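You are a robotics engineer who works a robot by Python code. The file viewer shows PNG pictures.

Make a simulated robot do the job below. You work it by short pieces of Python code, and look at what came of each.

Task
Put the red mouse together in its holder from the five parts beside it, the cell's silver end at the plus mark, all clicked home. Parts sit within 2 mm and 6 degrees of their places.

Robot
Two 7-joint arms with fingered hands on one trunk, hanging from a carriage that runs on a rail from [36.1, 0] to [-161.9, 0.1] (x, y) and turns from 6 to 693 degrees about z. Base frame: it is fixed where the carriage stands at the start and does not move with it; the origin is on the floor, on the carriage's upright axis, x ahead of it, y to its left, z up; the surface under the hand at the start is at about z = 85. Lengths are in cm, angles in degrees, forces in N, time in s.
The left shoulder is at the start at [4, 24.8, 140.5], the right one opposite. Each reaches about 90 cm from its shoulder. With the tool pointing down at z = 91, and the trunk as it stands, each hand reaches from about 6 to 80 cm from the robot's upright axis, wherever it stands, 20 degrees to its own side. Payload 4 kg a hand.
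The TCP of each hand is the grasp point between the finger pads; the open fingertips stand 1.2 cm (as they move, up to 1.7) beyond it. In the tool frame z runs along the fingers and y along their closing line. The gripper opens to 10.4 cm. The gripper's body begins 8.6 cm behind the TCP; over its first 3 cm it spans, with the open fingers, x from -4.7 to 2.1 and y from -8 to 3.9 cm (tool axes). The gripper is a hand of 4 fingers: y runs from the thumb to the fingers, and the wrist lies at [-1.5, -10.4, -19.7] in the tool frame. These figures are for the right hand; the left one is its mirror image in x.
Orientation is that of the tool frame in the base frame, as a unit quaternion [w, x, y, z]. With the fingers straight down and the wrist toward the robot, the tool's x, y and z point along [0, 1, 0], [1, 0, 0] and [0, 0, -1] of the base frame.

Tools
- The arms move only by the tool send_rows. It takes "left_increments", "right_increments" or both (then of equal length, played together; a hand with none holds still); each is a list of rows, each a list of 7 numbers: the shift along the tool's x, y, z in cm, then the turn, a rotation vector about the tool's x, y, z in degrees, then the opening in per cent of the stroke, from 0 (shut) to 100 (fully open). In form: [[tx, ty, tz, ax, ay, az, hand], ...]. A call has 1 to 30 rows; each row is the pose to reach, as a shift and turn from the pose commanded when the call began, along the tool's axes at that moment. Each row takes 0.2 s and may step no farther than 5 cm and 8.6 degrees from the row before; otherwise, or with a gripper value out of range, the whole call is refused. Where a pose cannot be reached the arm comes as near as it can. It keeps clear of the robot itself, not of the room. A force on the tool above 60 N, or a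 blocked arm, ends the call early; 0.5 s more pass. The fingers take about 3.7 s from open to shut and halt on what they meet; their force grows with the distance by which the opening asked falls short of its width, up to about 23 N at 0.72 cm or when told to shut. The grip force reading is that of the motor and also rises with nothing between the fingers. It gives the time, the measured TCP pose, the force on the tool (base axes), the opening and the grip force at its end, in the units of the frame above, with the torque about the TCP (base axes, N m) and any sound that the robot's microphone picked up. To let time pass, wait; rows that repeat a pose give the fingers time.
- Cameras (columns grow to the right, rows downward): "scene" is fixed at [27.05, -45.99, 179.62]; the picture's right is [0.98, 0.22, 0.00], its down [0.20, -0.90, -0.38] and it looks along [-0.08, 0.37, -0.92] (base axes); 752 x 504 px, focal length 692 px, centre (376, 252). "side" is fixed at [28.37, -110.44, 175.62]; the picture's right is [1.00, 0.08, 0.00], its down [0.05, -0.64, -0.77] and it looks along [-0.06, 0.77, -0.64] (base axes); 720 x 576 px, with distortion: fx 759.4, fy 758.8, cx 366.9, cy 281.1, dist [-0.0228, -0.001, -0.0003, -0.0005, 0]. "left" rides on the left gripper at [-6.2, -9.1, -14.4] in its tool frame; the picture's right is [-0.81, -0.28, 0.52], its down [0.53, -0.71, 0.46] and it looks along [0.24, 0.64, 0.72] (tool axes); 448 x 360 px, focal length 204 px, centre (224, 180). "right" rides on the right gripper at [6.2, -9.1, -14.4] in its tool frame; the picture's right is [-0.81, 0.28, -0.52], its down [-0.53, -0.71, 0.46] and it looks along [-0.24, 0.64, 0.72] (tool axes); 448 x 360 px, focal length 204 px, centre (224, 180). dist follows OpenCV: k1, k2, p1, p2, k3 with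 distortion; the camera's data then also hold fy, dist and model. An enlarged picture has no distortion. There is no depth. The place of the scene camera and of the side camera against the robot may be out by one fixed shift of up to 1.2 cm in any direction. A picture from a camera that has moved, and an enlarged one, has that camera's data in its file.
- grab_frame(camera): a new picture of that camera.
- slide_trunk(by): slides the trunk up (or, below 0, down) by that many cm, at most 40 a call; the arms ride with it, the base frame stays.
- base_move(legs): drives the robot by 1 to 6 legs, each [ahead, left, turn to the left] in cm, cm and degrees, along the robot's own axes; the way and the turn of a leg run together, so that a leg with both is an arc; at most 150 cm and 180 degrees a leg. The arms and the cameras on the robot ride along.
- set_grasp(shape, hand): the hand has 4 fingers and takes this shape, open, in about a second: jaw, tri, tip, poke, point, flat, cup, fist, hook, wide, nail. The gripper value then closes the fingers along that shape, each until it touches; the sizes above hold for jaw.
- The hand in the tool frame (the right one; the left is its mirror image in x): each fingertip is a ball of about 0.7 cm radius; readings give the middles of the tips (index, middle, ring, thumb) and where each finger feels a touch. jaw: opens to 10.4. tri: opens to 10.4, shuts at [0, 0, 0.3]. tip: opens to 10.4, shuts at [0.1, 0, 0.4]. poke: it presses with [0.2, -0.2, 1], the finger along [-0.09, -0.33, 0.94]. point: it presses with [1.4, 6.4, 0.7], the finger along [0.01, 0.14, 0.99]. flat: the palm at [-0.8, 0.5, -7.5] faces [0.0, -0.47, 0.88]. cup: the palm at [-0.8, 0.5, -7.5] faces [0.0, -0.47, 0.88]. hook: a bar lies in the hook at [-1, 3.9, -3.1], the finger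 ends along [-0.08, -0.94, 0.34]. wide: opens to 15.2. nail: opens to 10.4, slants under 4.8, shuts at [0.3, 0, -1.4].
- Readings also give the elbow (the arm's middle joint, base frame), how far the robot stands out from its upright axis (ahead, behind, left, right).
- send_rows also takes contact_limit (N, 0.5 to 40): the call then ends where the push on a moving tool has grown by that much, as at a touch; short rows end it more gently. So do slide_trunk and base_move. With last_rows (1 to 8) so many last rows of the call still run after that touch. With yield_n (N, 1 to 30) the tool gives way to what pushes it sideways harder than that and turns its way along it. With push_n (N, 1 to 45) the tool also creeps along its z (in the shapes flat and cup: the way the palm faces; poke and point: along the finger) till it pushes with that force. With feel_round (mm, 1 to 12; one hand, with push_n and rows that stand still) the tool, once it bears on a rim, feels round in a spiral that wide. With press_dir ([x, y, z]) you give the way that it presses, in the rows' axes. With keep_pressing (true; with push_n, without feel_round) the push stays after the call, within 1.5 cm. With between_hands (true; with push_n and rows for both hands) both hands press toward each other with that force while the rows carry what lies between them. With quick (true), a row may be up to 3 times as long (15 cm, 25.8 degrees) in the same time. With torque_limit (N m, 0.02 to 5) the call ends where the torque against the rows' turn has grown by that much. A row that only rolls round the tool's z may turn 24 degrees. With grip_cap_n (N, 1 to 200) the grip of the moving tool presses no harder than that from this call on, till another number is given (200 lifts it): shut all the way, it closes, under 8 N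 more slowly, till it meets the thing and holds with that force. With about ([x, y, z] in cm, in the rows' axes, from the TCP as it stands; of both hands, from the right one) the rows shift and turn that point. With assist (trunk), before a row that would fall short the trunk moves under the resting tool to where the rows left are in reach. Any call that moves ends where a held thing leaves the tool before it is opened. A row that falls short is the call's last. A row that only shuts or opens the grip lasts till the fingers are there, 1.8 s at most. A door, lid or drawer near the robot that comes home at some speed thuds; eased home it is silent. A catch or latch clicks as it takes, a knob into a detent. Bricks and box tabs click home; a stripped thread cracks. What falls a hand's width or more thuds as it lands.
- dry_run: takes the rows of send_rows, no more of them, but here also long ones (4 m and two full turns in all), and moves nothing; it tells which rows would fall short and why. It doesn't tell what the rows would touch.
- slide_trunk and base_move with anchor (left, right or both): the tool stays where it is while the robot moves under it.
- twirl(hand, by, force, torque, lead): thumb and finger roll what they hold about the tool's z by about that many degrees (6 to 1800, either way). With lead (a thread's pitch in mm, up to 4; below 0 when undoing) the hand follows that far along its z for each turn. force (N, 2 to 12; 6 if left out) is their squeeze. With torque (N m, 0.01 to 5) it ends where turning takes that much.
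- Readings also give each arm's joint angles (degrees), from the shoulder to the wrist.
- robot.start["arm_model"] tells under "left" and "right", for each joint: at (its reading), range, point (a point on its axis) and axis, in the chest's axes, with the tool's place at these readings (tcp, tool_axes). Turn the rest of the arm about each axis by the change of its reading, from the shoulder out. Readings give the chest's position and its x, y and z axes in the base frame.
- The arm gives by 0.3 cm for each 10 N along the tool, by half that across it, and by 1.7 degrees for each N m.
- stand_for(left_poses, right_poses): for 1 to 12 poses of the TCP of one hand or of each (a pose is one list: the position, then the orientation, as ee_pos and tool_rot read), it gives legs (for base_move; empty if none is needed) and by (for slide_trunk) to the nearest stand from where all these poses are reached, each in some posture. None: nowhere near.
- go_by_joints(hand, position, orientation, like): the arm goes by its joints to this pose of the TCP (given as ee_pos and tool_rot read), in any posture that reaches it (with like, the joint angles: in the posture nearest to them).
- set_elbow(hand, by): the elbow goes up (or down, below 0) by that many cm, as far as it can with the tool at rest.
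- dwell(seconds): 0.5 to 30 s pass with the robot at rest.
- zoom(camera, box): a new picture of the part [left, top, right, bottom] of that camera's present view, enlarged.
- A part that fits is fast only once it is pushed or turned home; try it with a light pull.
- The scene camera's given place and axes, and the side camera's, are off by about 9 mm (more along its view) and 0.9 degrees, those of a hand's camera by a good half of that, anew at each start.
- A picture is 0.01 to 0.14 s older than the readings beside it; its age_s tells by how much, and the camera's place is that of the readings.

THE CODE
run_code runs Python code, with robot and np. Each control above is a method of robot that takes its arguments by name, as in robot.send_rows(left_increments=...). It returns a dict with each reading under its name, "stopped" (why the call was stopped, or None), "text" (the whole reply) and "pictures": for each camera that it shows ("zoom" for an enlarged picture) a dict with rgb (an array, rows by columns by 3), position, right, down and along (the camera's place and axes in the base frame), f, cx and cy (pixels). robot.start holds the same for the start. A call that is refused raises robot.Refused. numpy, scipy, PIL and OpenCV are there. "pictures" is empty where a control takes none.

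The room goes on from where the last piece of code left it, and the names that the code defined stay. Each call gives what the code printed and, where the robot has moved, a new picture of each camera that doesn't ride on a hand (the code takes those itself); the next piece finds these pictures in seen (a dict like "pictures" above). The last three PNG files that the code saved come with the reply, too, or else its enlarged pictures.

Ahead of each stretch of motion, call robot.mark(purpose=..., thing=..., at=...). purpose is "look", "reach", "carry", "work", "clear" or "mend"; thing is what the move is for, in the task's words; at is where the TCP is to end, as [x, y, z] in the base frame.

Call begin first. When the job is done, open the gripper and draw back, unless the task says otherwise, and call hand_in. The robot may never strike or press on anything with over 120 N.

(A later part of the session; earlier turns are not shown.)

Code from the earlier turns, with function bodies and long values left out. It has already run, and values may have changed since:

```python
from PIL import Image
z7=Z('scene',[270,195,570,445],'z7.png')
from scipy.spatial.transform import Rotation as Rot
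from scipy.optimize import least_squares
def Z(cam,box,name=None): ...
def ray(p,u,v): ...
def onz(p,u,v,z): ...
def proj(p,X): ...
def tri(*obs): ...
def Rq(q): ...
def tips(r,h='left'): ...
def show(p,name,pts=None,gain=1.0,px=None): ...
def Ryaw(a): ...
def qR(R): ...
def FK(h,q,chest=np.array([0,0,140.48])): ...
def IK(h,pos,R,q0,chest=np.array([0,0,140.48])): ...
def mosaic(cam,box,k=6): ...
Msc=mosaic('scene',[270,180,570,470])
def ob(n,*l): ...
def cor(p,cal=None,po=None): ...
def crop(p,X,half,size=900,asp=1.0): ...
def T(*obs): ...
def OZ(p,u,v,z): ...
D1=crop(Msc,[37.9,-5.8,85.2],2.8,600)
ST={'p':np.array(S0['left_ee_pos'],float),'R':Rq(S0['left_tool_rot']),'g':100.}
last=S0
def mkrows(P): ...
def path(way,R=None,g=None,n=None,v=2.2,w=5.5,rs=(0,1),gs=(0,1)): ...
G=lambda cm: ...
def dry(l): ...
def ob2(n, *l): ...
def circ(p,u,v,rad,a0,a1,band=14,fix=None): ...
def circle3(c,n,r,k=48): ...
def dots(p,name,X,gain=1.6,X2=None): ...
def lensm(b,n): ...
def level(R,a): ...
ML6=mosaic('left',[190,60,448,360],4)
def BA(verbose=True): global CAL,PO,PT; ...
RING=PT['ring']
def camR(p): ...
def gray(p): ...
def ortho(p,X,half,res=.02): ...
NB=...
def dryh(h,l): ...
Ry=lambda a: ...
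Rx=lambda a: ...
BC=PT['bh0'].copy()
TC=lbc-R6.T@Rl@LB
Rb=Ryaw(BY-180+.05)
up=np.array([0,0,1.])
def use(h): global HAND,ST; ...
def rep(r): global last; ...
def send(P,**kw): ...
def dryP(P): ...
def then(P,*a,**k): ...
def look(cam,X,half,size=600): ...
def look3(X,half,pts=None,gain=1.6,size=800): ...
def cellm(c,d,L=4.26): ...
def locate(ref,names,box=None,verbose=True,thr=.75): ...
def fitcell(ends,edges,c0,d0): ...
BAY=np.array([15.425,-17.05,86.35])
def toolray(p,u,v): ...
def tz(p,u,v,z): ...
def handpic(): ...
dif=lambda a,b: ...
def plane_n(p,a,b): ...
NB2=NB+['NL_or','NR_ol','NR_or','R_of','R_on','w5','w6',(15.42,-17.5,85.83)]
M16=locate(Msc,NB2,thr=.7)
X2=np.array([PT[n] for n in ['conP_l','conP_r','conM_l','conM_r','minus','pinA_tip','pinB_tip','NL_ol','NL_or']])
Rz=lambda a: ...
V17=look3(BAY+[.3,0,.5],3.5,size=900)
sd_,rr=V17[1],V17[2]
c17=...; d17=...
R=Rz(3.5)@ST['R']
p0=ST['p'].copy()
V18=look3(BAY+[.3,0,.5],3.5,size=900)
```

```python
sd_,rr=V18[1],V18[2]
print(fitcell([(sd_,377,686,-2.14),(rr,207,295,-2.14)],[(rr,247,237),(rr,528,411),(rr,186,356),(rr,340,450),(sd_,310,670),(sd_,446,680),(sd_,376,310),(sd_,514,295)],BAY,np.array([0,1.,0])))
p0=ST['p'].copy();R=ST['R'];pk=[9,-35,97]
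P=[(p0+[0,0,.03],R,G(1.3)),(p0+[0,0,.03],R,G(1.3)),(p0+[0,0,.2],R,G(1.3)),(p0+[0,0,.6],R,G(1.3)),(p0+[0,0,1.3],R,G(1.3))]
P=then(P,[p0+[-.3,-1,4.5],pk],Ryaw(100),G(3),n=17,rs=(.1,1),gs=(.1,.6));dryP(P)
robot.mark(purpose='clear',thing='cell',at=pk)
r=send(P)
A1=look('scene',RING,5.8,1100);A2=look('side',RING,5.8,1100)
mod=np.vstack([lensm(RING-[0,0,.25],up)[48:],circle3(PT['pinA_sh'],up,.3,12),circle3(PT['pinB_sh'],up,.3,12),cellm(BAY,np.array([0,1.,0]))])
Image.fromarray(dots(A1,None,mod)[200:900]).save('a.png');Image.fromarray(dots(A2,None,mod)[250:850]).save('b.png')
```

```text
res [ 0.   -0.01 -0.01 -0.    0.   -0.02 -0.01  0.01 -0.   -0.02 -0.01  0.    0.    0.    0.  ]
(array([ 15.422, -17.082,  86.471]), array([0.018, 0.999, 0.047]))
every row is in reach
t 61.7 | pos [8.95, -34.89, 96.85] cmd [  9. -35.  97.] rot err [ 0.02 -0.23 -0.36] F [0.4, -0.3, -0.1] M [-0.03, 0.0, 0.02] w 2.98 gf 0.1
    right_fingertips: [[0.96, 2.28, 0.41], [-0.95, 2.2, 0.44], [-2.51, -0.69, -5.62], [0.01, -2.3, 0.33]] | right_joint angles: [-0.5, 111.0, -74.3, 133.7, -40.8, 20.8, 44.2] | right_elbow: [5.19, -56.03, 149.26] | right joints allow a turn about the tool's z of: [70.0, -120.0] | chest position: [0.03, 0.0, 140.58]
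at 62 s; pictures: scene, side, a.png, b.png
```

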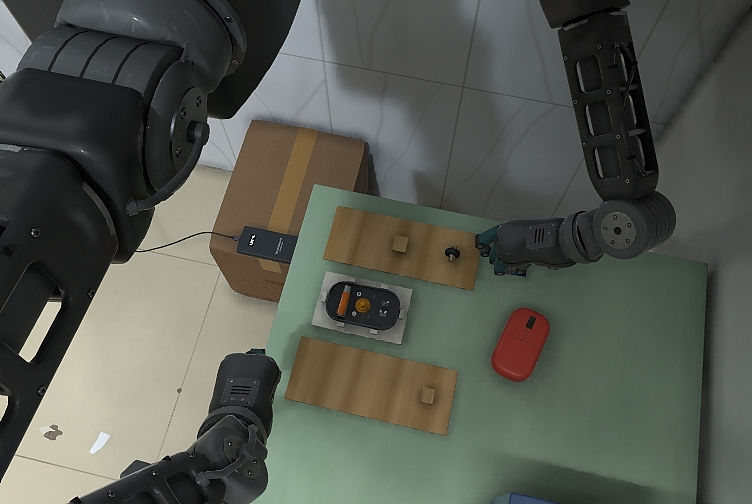

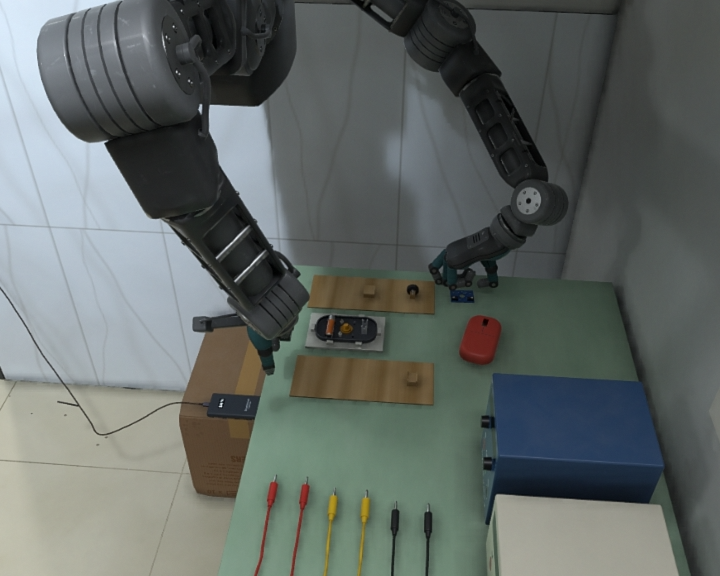

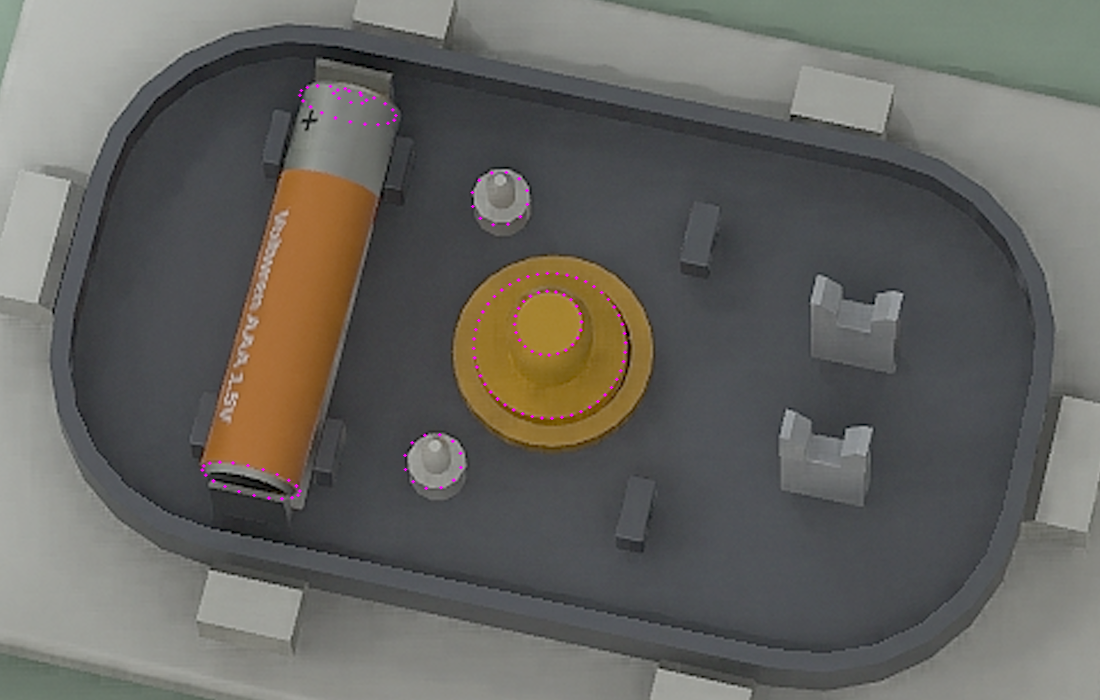

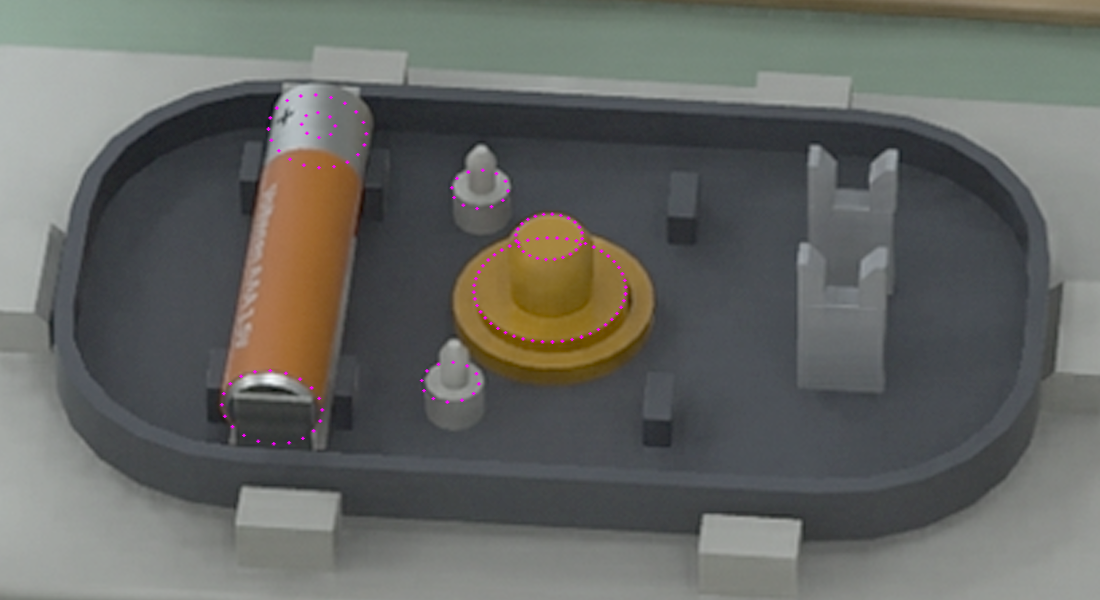

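```python
use('left')
Msc2=mosaic('scene',[270,180,570,470]);Msd2=mosaic('side',[280,260,520,440])
PADS=[tuple(OZ(D1,u,v,85.02)) for u,v in [(229,199),(325,175),(402,209),(365,224),(275,359),(327,412),(398,358),(154,171),(475,223),(100,103),(544,175)]]
M20=locate(Msc,PADS+['w1','w2','w3'],thr=.65)
V20=look3(BC+[0,0,1.8],4.8,size=900)
o,R=camR(M20);print('tcp',o+R@TC,ST['p'],last['left_ee_pos'],last['left_fingertips'])
dots(V20[2],'c.png',np.array(PADS))
```

```text
loc [-0.233  0.037  0.206 -0.011 -0.021 -0.019] 9 [0.1 0.2 0.2 0.2 0.  0.1 0.  1.5 2.2]
tcp [38.083 -5.91  86.913] [37.962 -5.851 87.   ] [37.98, -5.75, 86.88] [[-0.08, 2.98, -1.41], [0.79, -0.4, -4.74], [2.47, -0.71, -5.6], [-0.15, -3.12, -1.44]]
at 62 s; pictures: a.png, b.png, c.png
```

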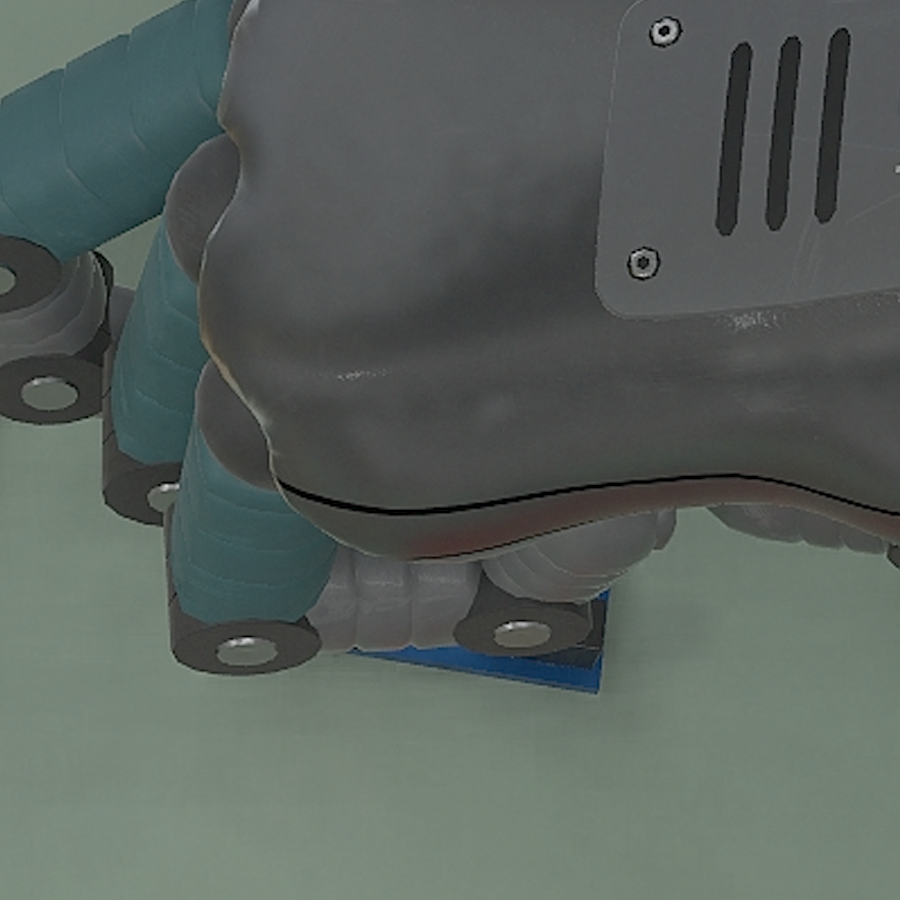

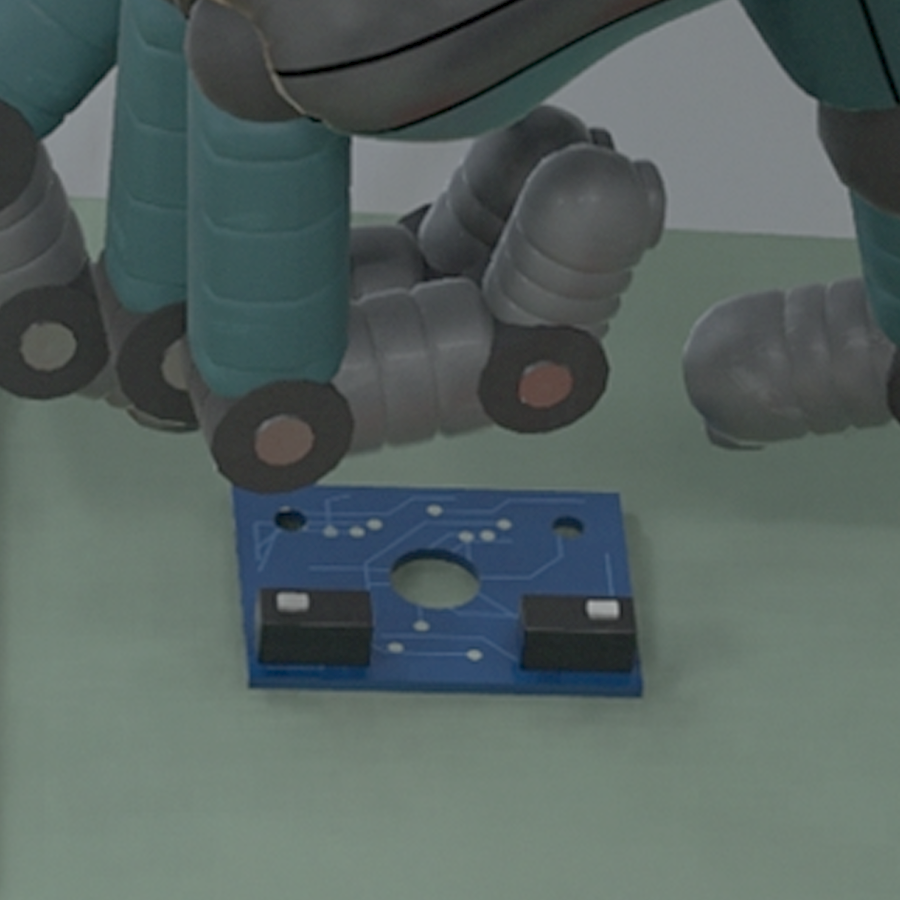

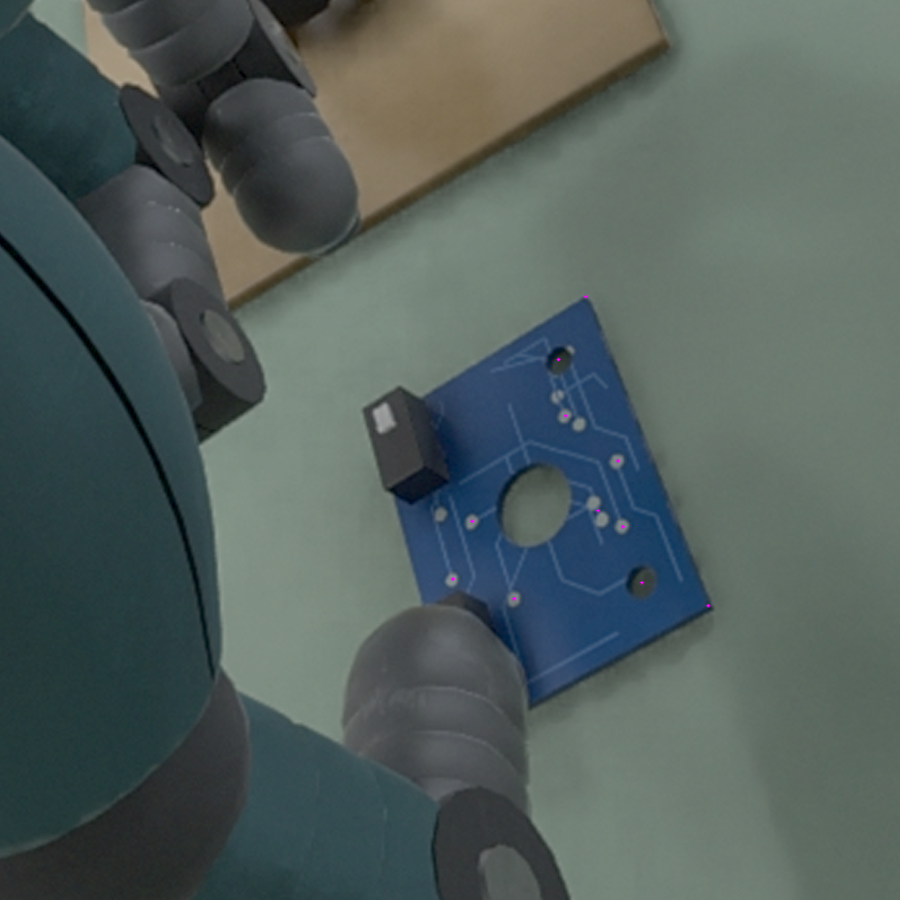

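```python
th=T((V20[2],435,696),(V20[1],757,367));ix=OZ(V20[2],297,192,th[0][2]-.05);print(th,ix)
print('thumb',Rb.T@(th[0]-BC),'index',Rb.T@(ix-BC))
for uv in [(100,103),(544,175),(512,488),(62,417)]: print(Rb.T@(OZ(D1,*uv,85.02)-BC))
for n in ['bh1','bh2','sw1','sw2']: print(n,Rb.T@(PT[n]-BC))
X=T((V20[0],49,393),(V20[1],48,346))[0];print('index DIP',Rb.T@(X-BC))
```

```text
(array([41.159, -5.61 , 88.242]), [0.002, 0.002]) [34.945 -5.95  88.192]
thumb [ 0.212 -3.104 -3.222] index [ 0.253  3.119 -3.172]
[-1.486  2.08  -0.   ]
[-1.482 -2.102 -0.   ]
[ 1.699 -2.102 -0.   ]
[ 1.723  2.085 -0.   ]
bh1 [-0.91   1.499 -0.007]
bh2 [-0.907 -1.507  0.   ]
sw1 [ 1.198  1.643 -0.68 ]
sw2 [ 1.21  -1.658 -0.684]
index DIP [ 1.014  4.481 -3.953]
at 62 s; pictures: none, as the robot has not moved
```

```python
ST['p']=o+R@TC
robot.mark(purpose='reach',thing='board',at=[float(ST['p'][0]),float(ST['p'][1]),84.35])
r=send(path([ST['p']-[0,0,2.35]],n=6),contact_limit=3)
p=ST['p'].copy()
r=send([(p,Rb,ST['g'])]*4,push_n=3)
V21=look3(BC+[0,0,.6],4.2,size=900)
```

```text
t 63.4 | pos [38.12, -5.88, 84.46] cmd [38.08 -5.91 84.56] rot err [-0.17  0.16  0.24] F [-0.6, 0.8, -0.1] M [-0.02, 0.03, 0.02] w 4.71 gf 0.0
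    left_fingertips: [[-0.08, 2.98, -1.41], [0.79, -0.4, -4.74], [2.47, -0.71, -5.6], [-0.15, -3.12, -1.44]] | left_joint angles: [52.7, -8.0, -94.4, 40.1, 94.5, -85.6, -129.8] | left_elbow: [29.15, 17.3, 121.03] | left joints allow a turn about the tool's z of: [60.0, -210.0] | chest position: [0.04, 0.01, 140.58]
t 64.6 | pos [38.2, -5.99, 84.44] cmd [38.08 -5.91 84.44] rot err [-0.16 -0.    0.16] F [-0.8, 0.4, 3.5] M [-0.02, -0.1, -0.01] w 4.67 gf 0.1
    left_mean force: [-0.12, 0.25, 1.87] | left_fingertips: [[-0.08, 2.98, -1.41], [0.79, -0.4, -4.74], [2.47, -0.71, -5.6], [-0.1, -3.1, -1.49]] | left_touch: [-, -, -, [0.23, -2.61, -0.67]] | left_joint angles: [52.6, -8.2, -94.4, 39.6, 94.4, -85.4, -130.0] | left_elbow: [28.9, 17.34, 120.98] | left joints allow a turn about the tool's z of: [50.0, -210.0] | chest position: [0.04, 0.0, 140.58]
at 65 s; pictures: scene, side, a.png, b.png, c.png
```

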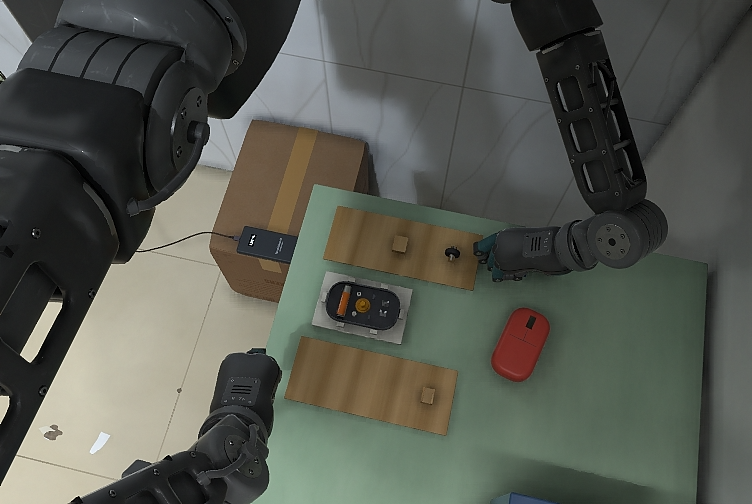

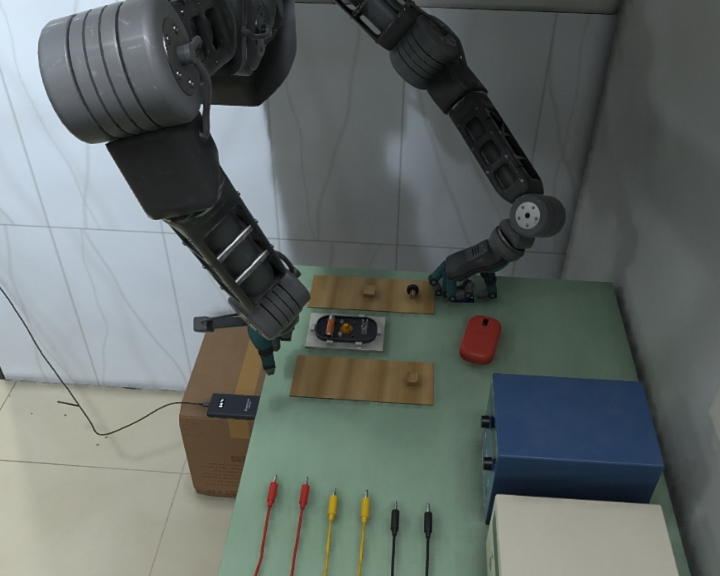

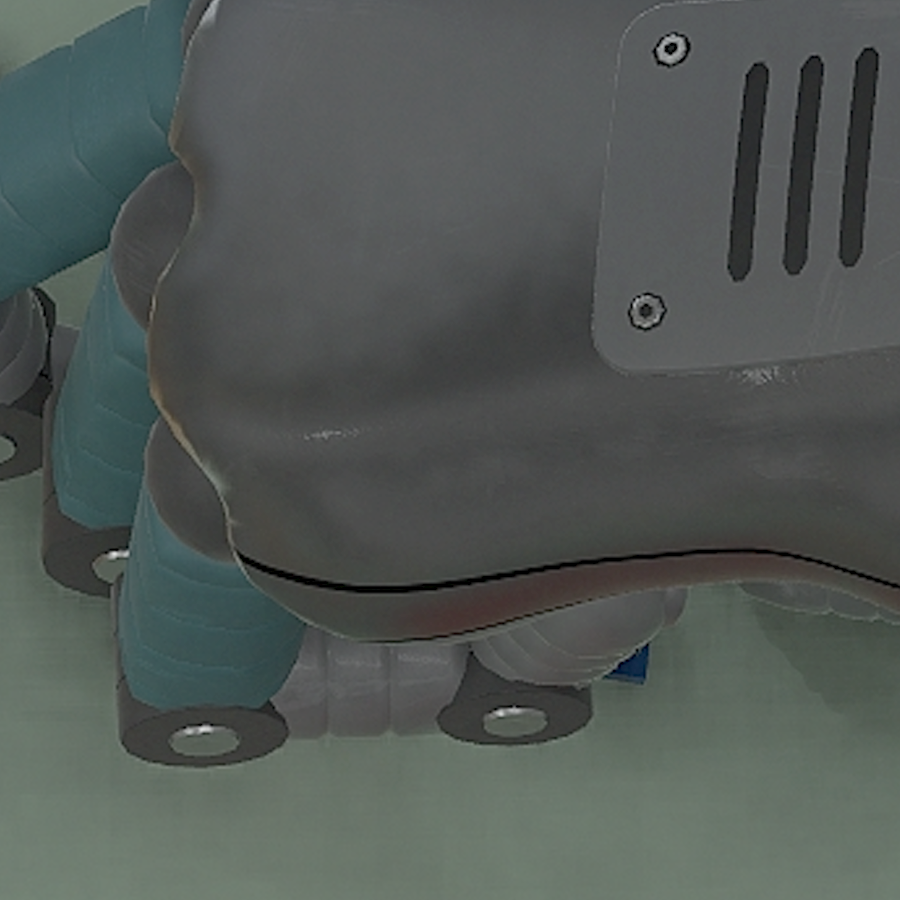

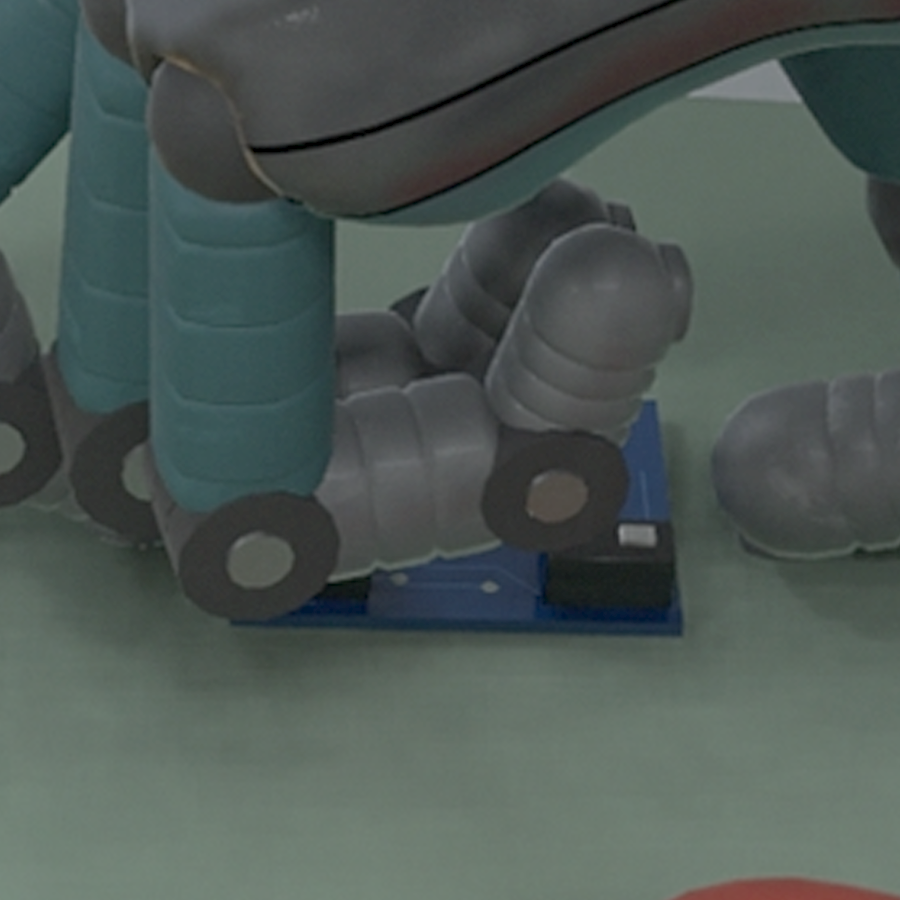

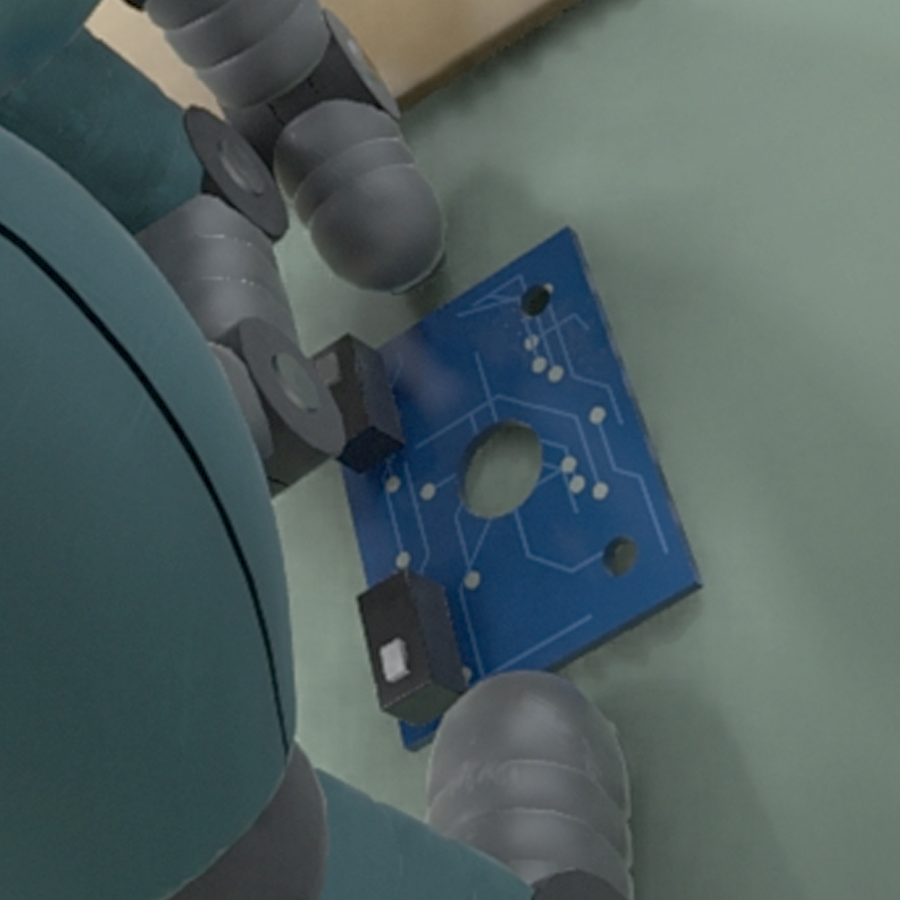

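```python
p=ST['p']-[0,0,.03];Rb2=Rb@Rx(.7)
r=send([(p,Rb2,ST['g']),(p,Rb2,0),(p,Rb2,0),(p,Rb2,0)],push_n=3,grip_cap_n=5)
V22=look3(BC+[0,0,.6],4.2,size=900)
```

```text
t 66.5 | pos [38.18, -5.94, 84.42] cmd [38.08 -5.91 84.42] rot err [-0.11  0.29  0.24] F [0.1, -0.3, 3.2] M [0.0, 0.06, 0.0] w 3.65 gf 4.9
    left_mean force: [-0.23, 0.11, 2.71] | left_fingertips: [[-0.12, 2.47, -1.41], [0.79, -0.27, -5.58], [2.53, -0.62, -6.31], [-0.23, -2.72, -1.52]] | left_touch: [[0.03, 2.05, -0.77], -, -, [0.23, -2.02, -0.67]] | left_joint angles: [52.6, -7.8, -94.6, 40.6, 94.0, -85.1, -129.4] | left_elbow: [29.11, 17.41, 121.32] | left joints allow a turn about the tool's z of: [60.0, -210.0] | chest position: [0.04, 0.0, 140.58]
at 67 s; pictures: scene, side, a.png, b.png, c.png
```

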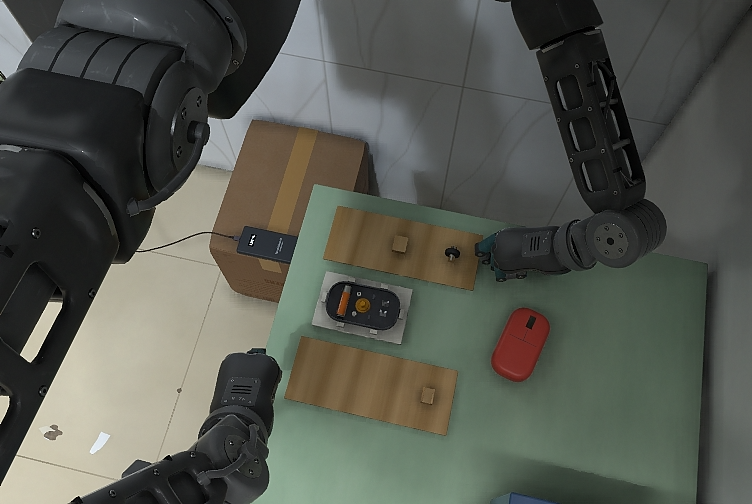

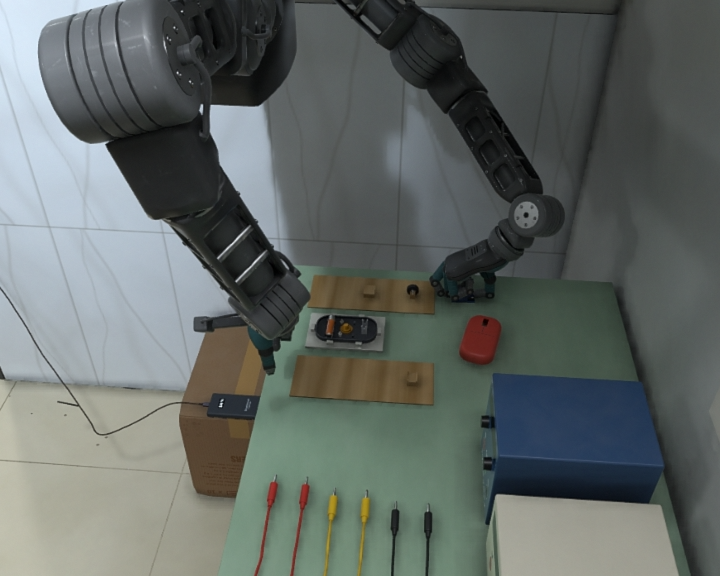

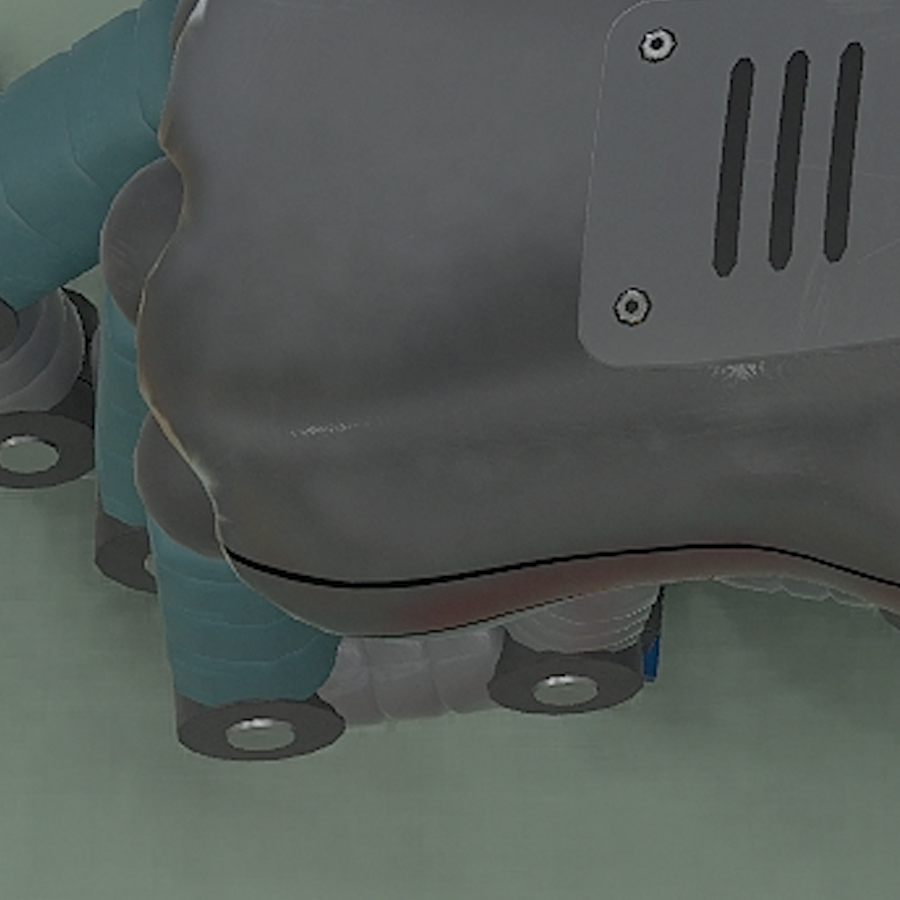

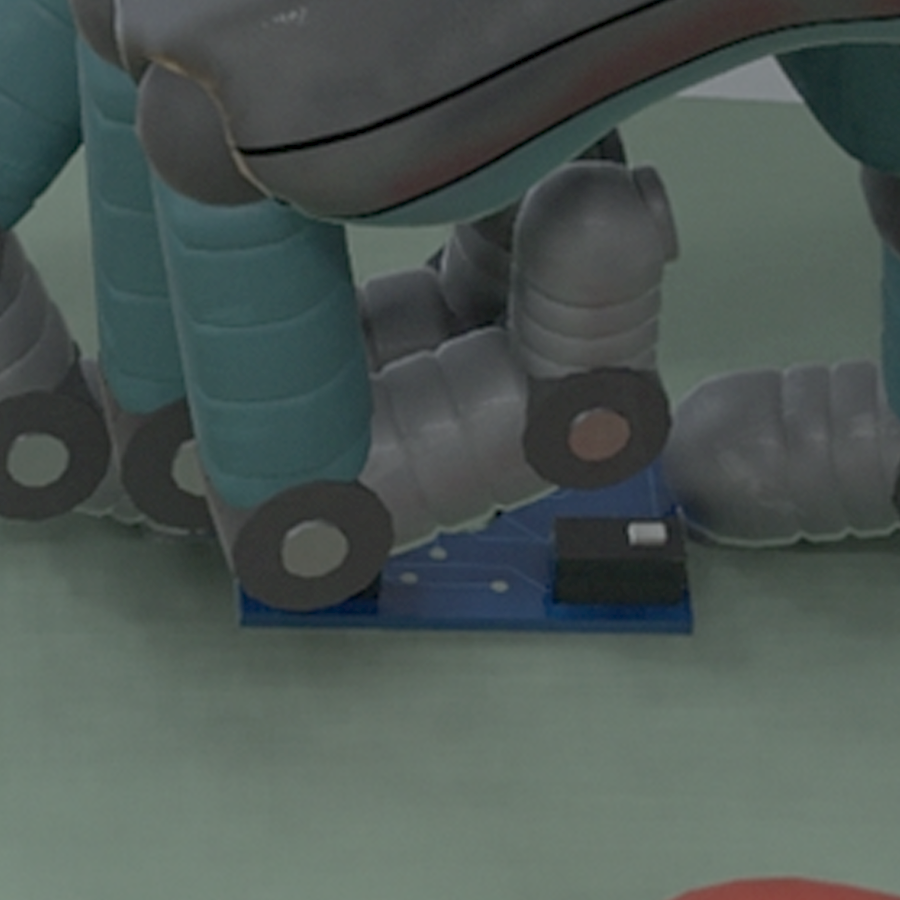

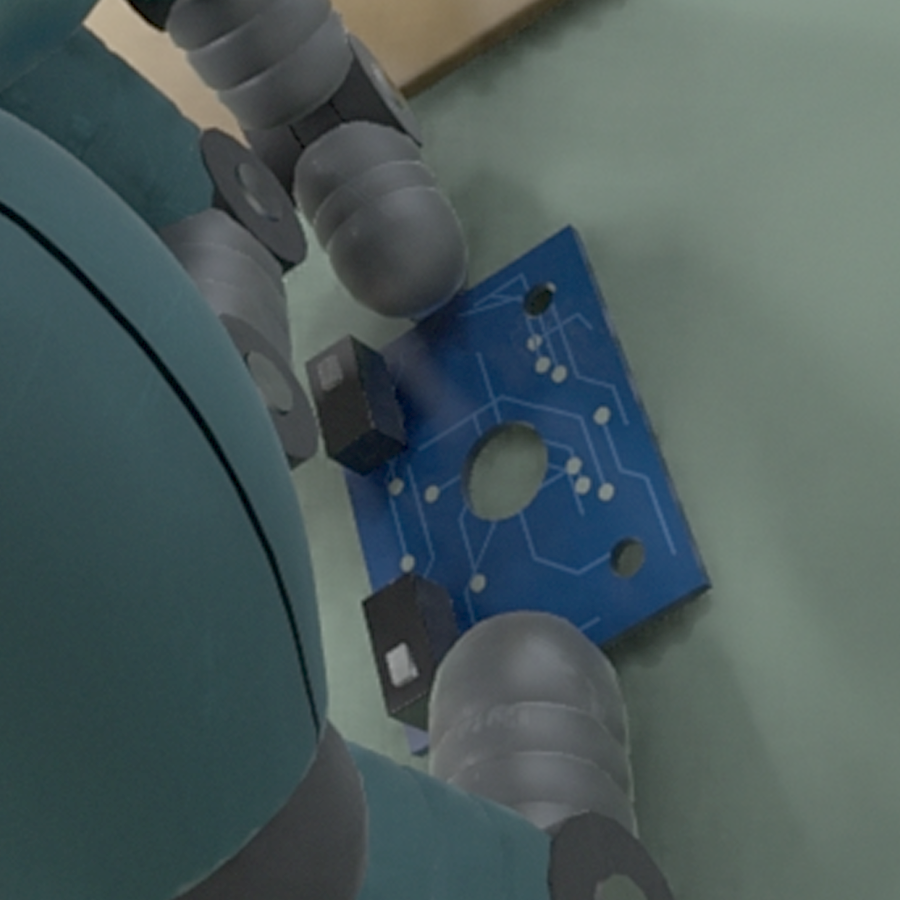

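```python
robot.mark(purpose='carry',thing='board',at=[18.5,-17.0,85.8])
b0=look('left',BC+[0,0,.6],4.2,900)
r=send([(ST['p']+[0,0,d],Rb2,0) for d in (.2,.6,1.0,1.2)])
V23=look3(BC+[0,0,1.7],4.2,size=900)
```

```text
t 67.7 | pos [38.02, -5.82, 85.36] cmd [38.08 -5.91 85.62] rot err [-0.19  0.21  0.24] F [-0.9, 0.3, 0.1] M [0.01, 0.04, 0.02] w 3.61 gf 4.9
    left_fingertips: [[-0.12, 2.47, -1.41], [0.74, -0.31, -5.74], [2.48, -0.54, -6.47], [-0.23, -2.72, -1.52]] | left_touch: [[0.31, 2.06, -0.87], -, -, [0.24, -2.14, -0.68]] | left_joint angles: [53.4, -6.1, -94.0, 44.3, 94.0, -85.6, -127.3] | left_elbow: [29.65, 18.52, 121.04] | left joints allow a turn about the tool's z of: [60.0, -210.0] | chest position: [0.03, 0.01, 140.58]
at 68 s; pictures: scene, side, a.png, b.png, c.png
```

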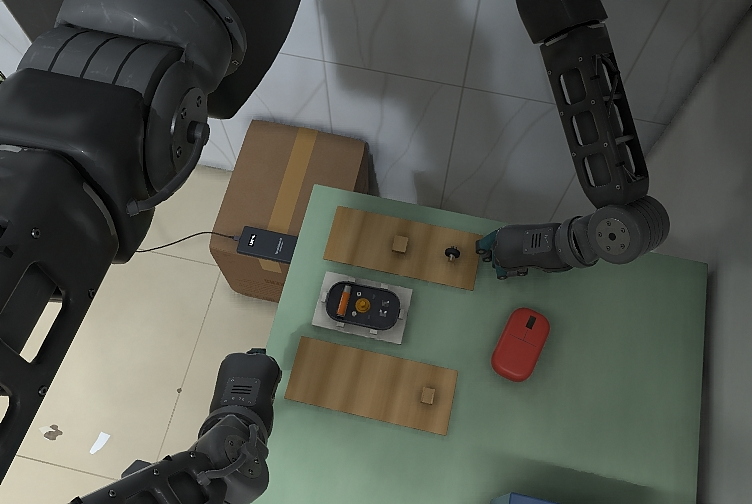

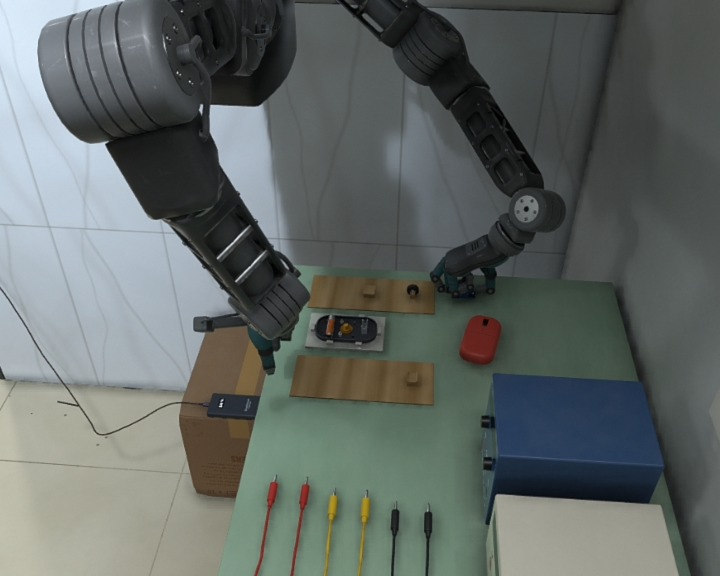

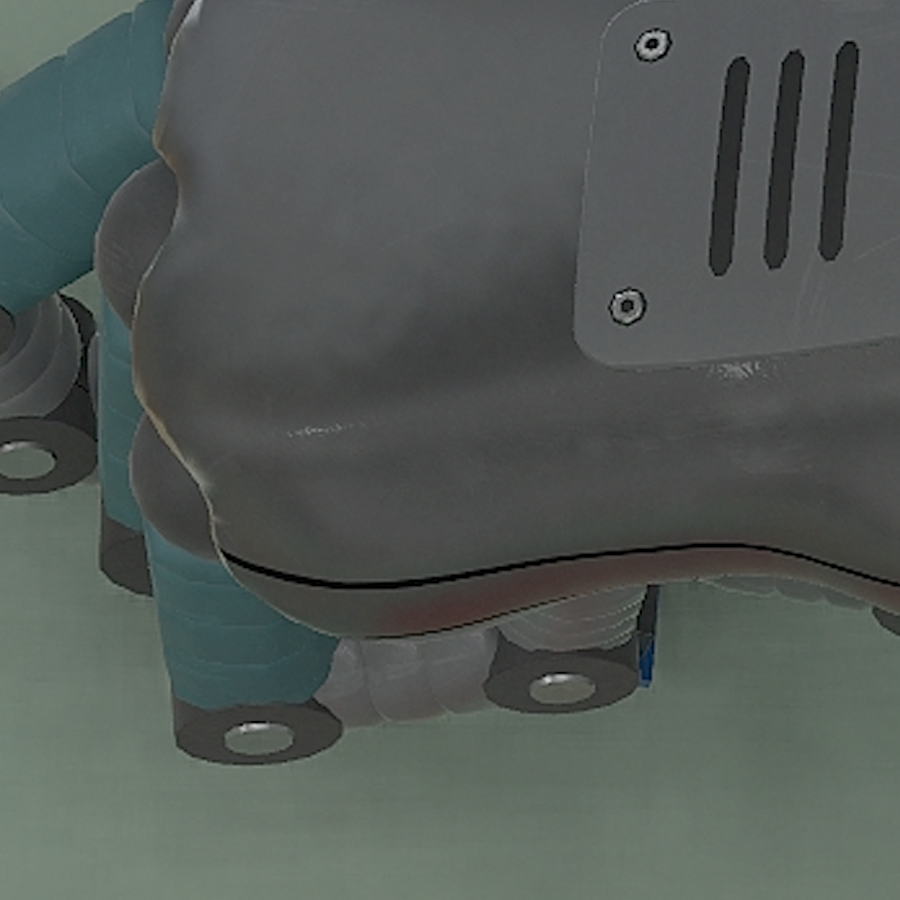

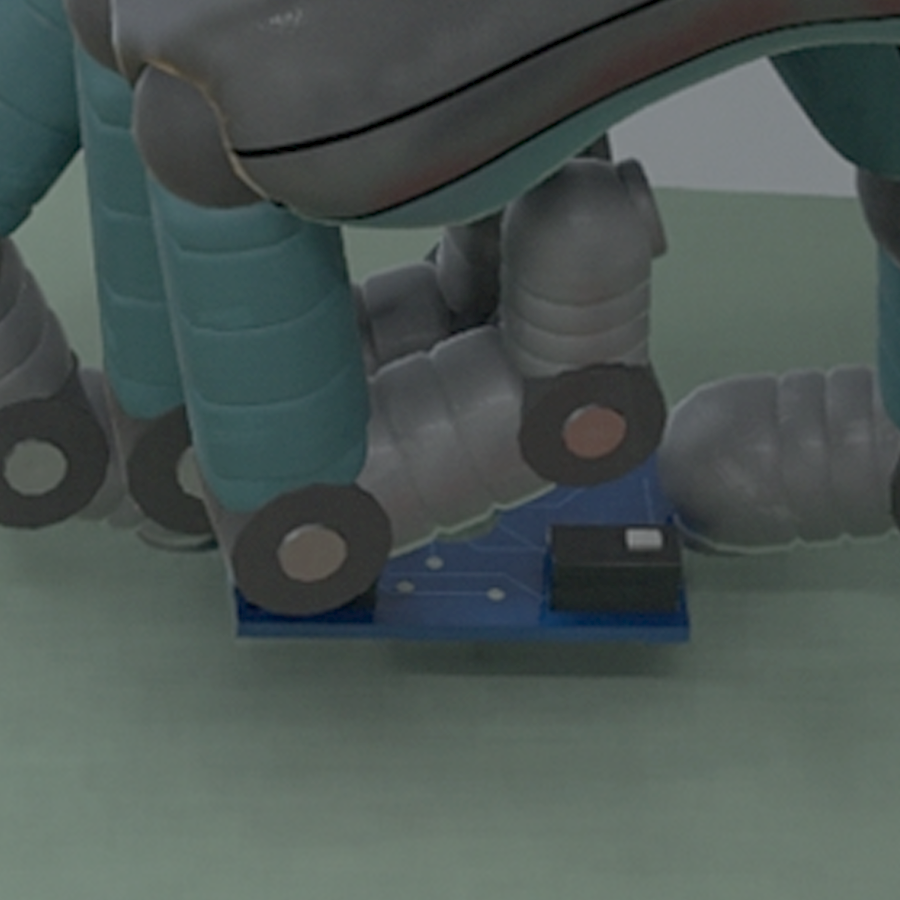

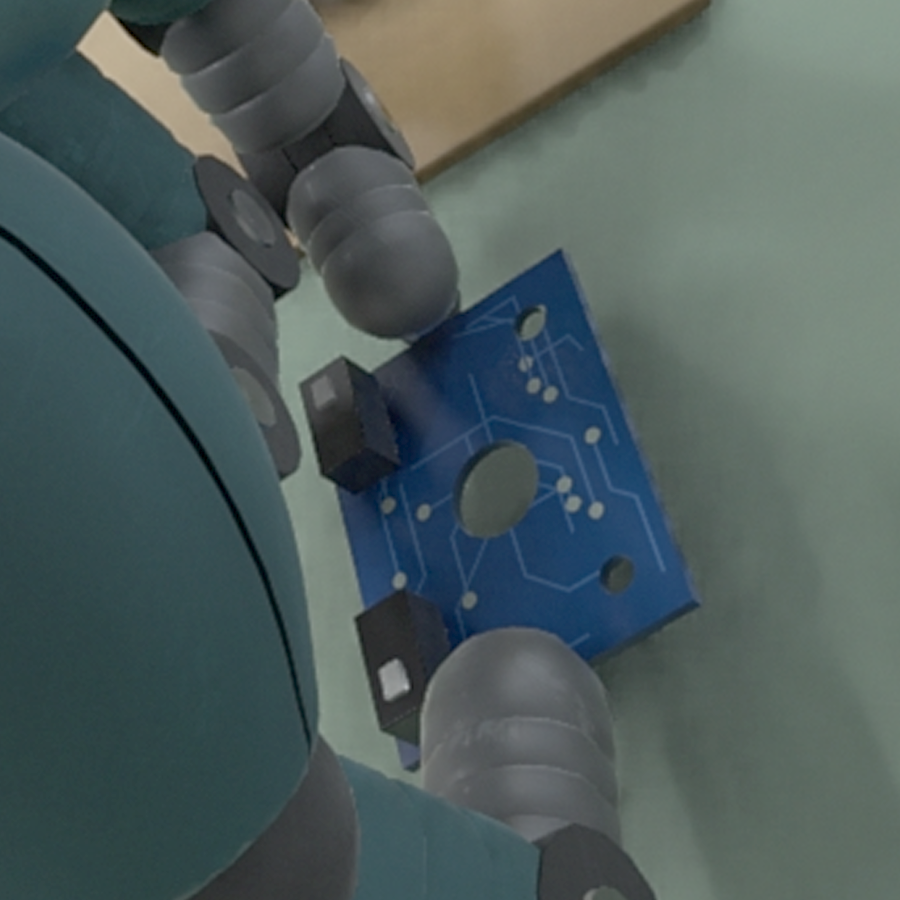

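```python
bm=lambda X:Rb.T@(np.array(X)-BC)
BM=np.array([bm(OZ(D1,u,v,85.02)) for u,v in [(229,199),(325,175),(402,209),(275,359),(327,412),(398,358),(239,390),(154,171),(475,223)]]+[bm(PT['sw1']),bm(PT['sw2'])])
def fitboard(obs,c0,R0):
    def f(x):
        R=Rot.from_rotvec(x[3:]).as_matrix()@R0
        return np.concatenate([proj(cor(p),x[:3]+R@BM[i])-uv for p,i,uv in obs])
    s=least_squares(f,np.r_[c0,0,0,0],loss='soft_l1');print('res',s.fun.round(1));return s.x[:3],Rot.from_rotvec(s.x[3:]).as_matrix()@R0
M23=locate(M20,['w1','w2','w3',tuple(OZ(z7,210,22,85.12))],thr=.7)
uvs=[(533,385),(592,435),(596,510),(423,512),(399,580),(469,599),(388,505),(531,322),(617,573),(323,389),(394,679)]
c23,R23=fitboard([(V23[2],i,uv) for i,uv in enumerate(uvs)],BC+[0,0,1],Rb)
o,R=camR(V23[2]);bcam=R.T@(c23-o);bRcam=R.T@R23
Rm=Rq(last['left_tool_rot']);BT=Rm.T@(c23-(o+R@TC));BRT=Rm.T@R23
print(c23,BT,np.degrees(Rot.from_matrix(BRT).as_rotvec()),o+R@TC)
pA=T((A1,502,397),(A2,482,437))[0];pB=T((A1,437,661),(A2,455,632))[0];lt=T((A1,550,522),(A2,551,487))[0];print(pA,pB,lt)
```

```text
loc [-0.061 -0.06  -0.045  0.047  0.04   0.081] 2 [0.2 0.4]
res [ 0.9  0.5  0.4 -0.4  0.5  0.4  0.9 -0.4  1.1 -0.9  0.4 -0.  -0.3  0.2 -3.6 -0.4 -0.3  1.1 -1.6  1.6 -1.9 -1. ]
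[38.069 -5.585 86.003] [-0.302  0.084 -0.603] [-0.031  0.37  -0.761] [38.174 -5.884 85.401]
[ 17.248 -15.519  86.235] [ 17.262 -18.503  86.215] [ 18.132 -16.979  86.933]
at 68 s; pictures: 534_zoom.png, 535_zoom.png, 536_zoom.png
```

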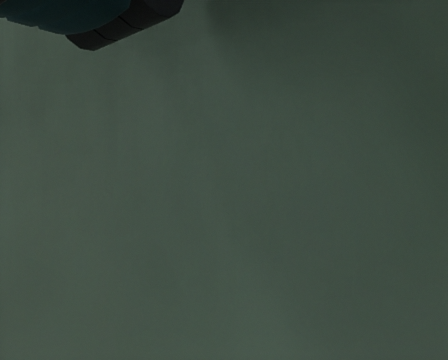

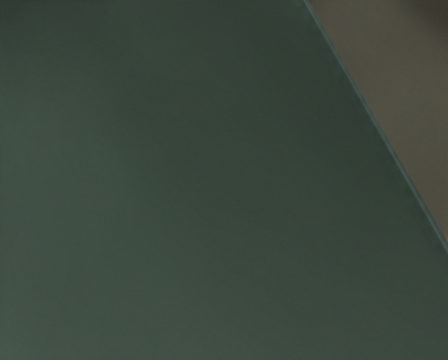

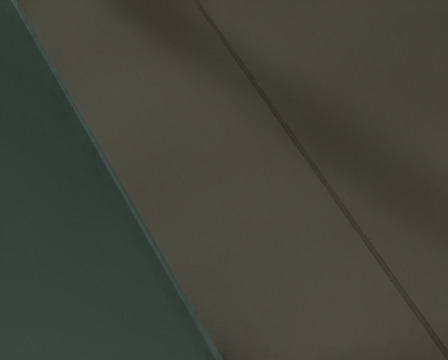

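```python
ST['p']=o+R@TC
SEAT=np.array([18.15,-17.005,86.38]);RS=Ryaw(-89.8)
Rp=RS@BRT.T;tg=SEAT+[0,0,1.15]-Rp@BT
P=path([[36.3,-6.9,89.3],[21,-15.5,89.8],tg+[.25,.1,1.3],tg],Rp,n=24,rs=(.05,.85));dryP(P)
r=send(P)
NB3=[n for n in NB if n not in('plus','minus','redr') and isinstance(n,str)]
M24=locate(ML6,NB3)
V24=look3(SEAT+[-.3,0,.6],3.6,size=1000)
o,R=camR(M24);c24=o+R@bcam;R24=R@bRcam;print(c24,np.degrees(Rot.from_matrix(R24@RS.T).as_rotvec()))
dots(V24[2],'c.png',c24+BM@R24.T,X2=np.array([pA+[0,0,.57],pB+[0,0,.57]]))
```

```text
every row is in reach
t 72.7 | pos [18.48, -17.04, 86.99] cmd [ 18.45 -16.92  86.92] rot err [-0.03 -0.03  0.1 ] F [-0.2, 0.1, -0.1] M [-0.01, 0.01, 0.0] w 3.61 gf 4.8
    left_fingertips: [[-0.12, 2.47, -1.41], [0.74, -0.31, -5.74], [2.48, -0.54, -6.47], [-0.07, -2.68, -1.47]] | left_touch: [[0.31, 2.07, -0.69], -, -, [0.37, -2.06, -0.74]] | left_joint angles: [28.7, 11.6, -93.1, 98.5, 28.0, -48.8, 0.9] | left_elbow: [19.43, 28.56, 112.09] | left joints allow a turn about the tool's z of: [110.0, -90.0] | chest position: [0.03, 0.0, 140.62]
loc [-0.057  0.055 -0.013 -0.01   0.028  0.051] 8 [0.3 0.7 0.3 0.5 0.2 0.1 0.4 0.1]
[ 18.196 -16.999  87.7  ] [-0.062 -0.1    0.102]
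at 73 s; pictures: scene, side, a.png, b.png, c.png
```

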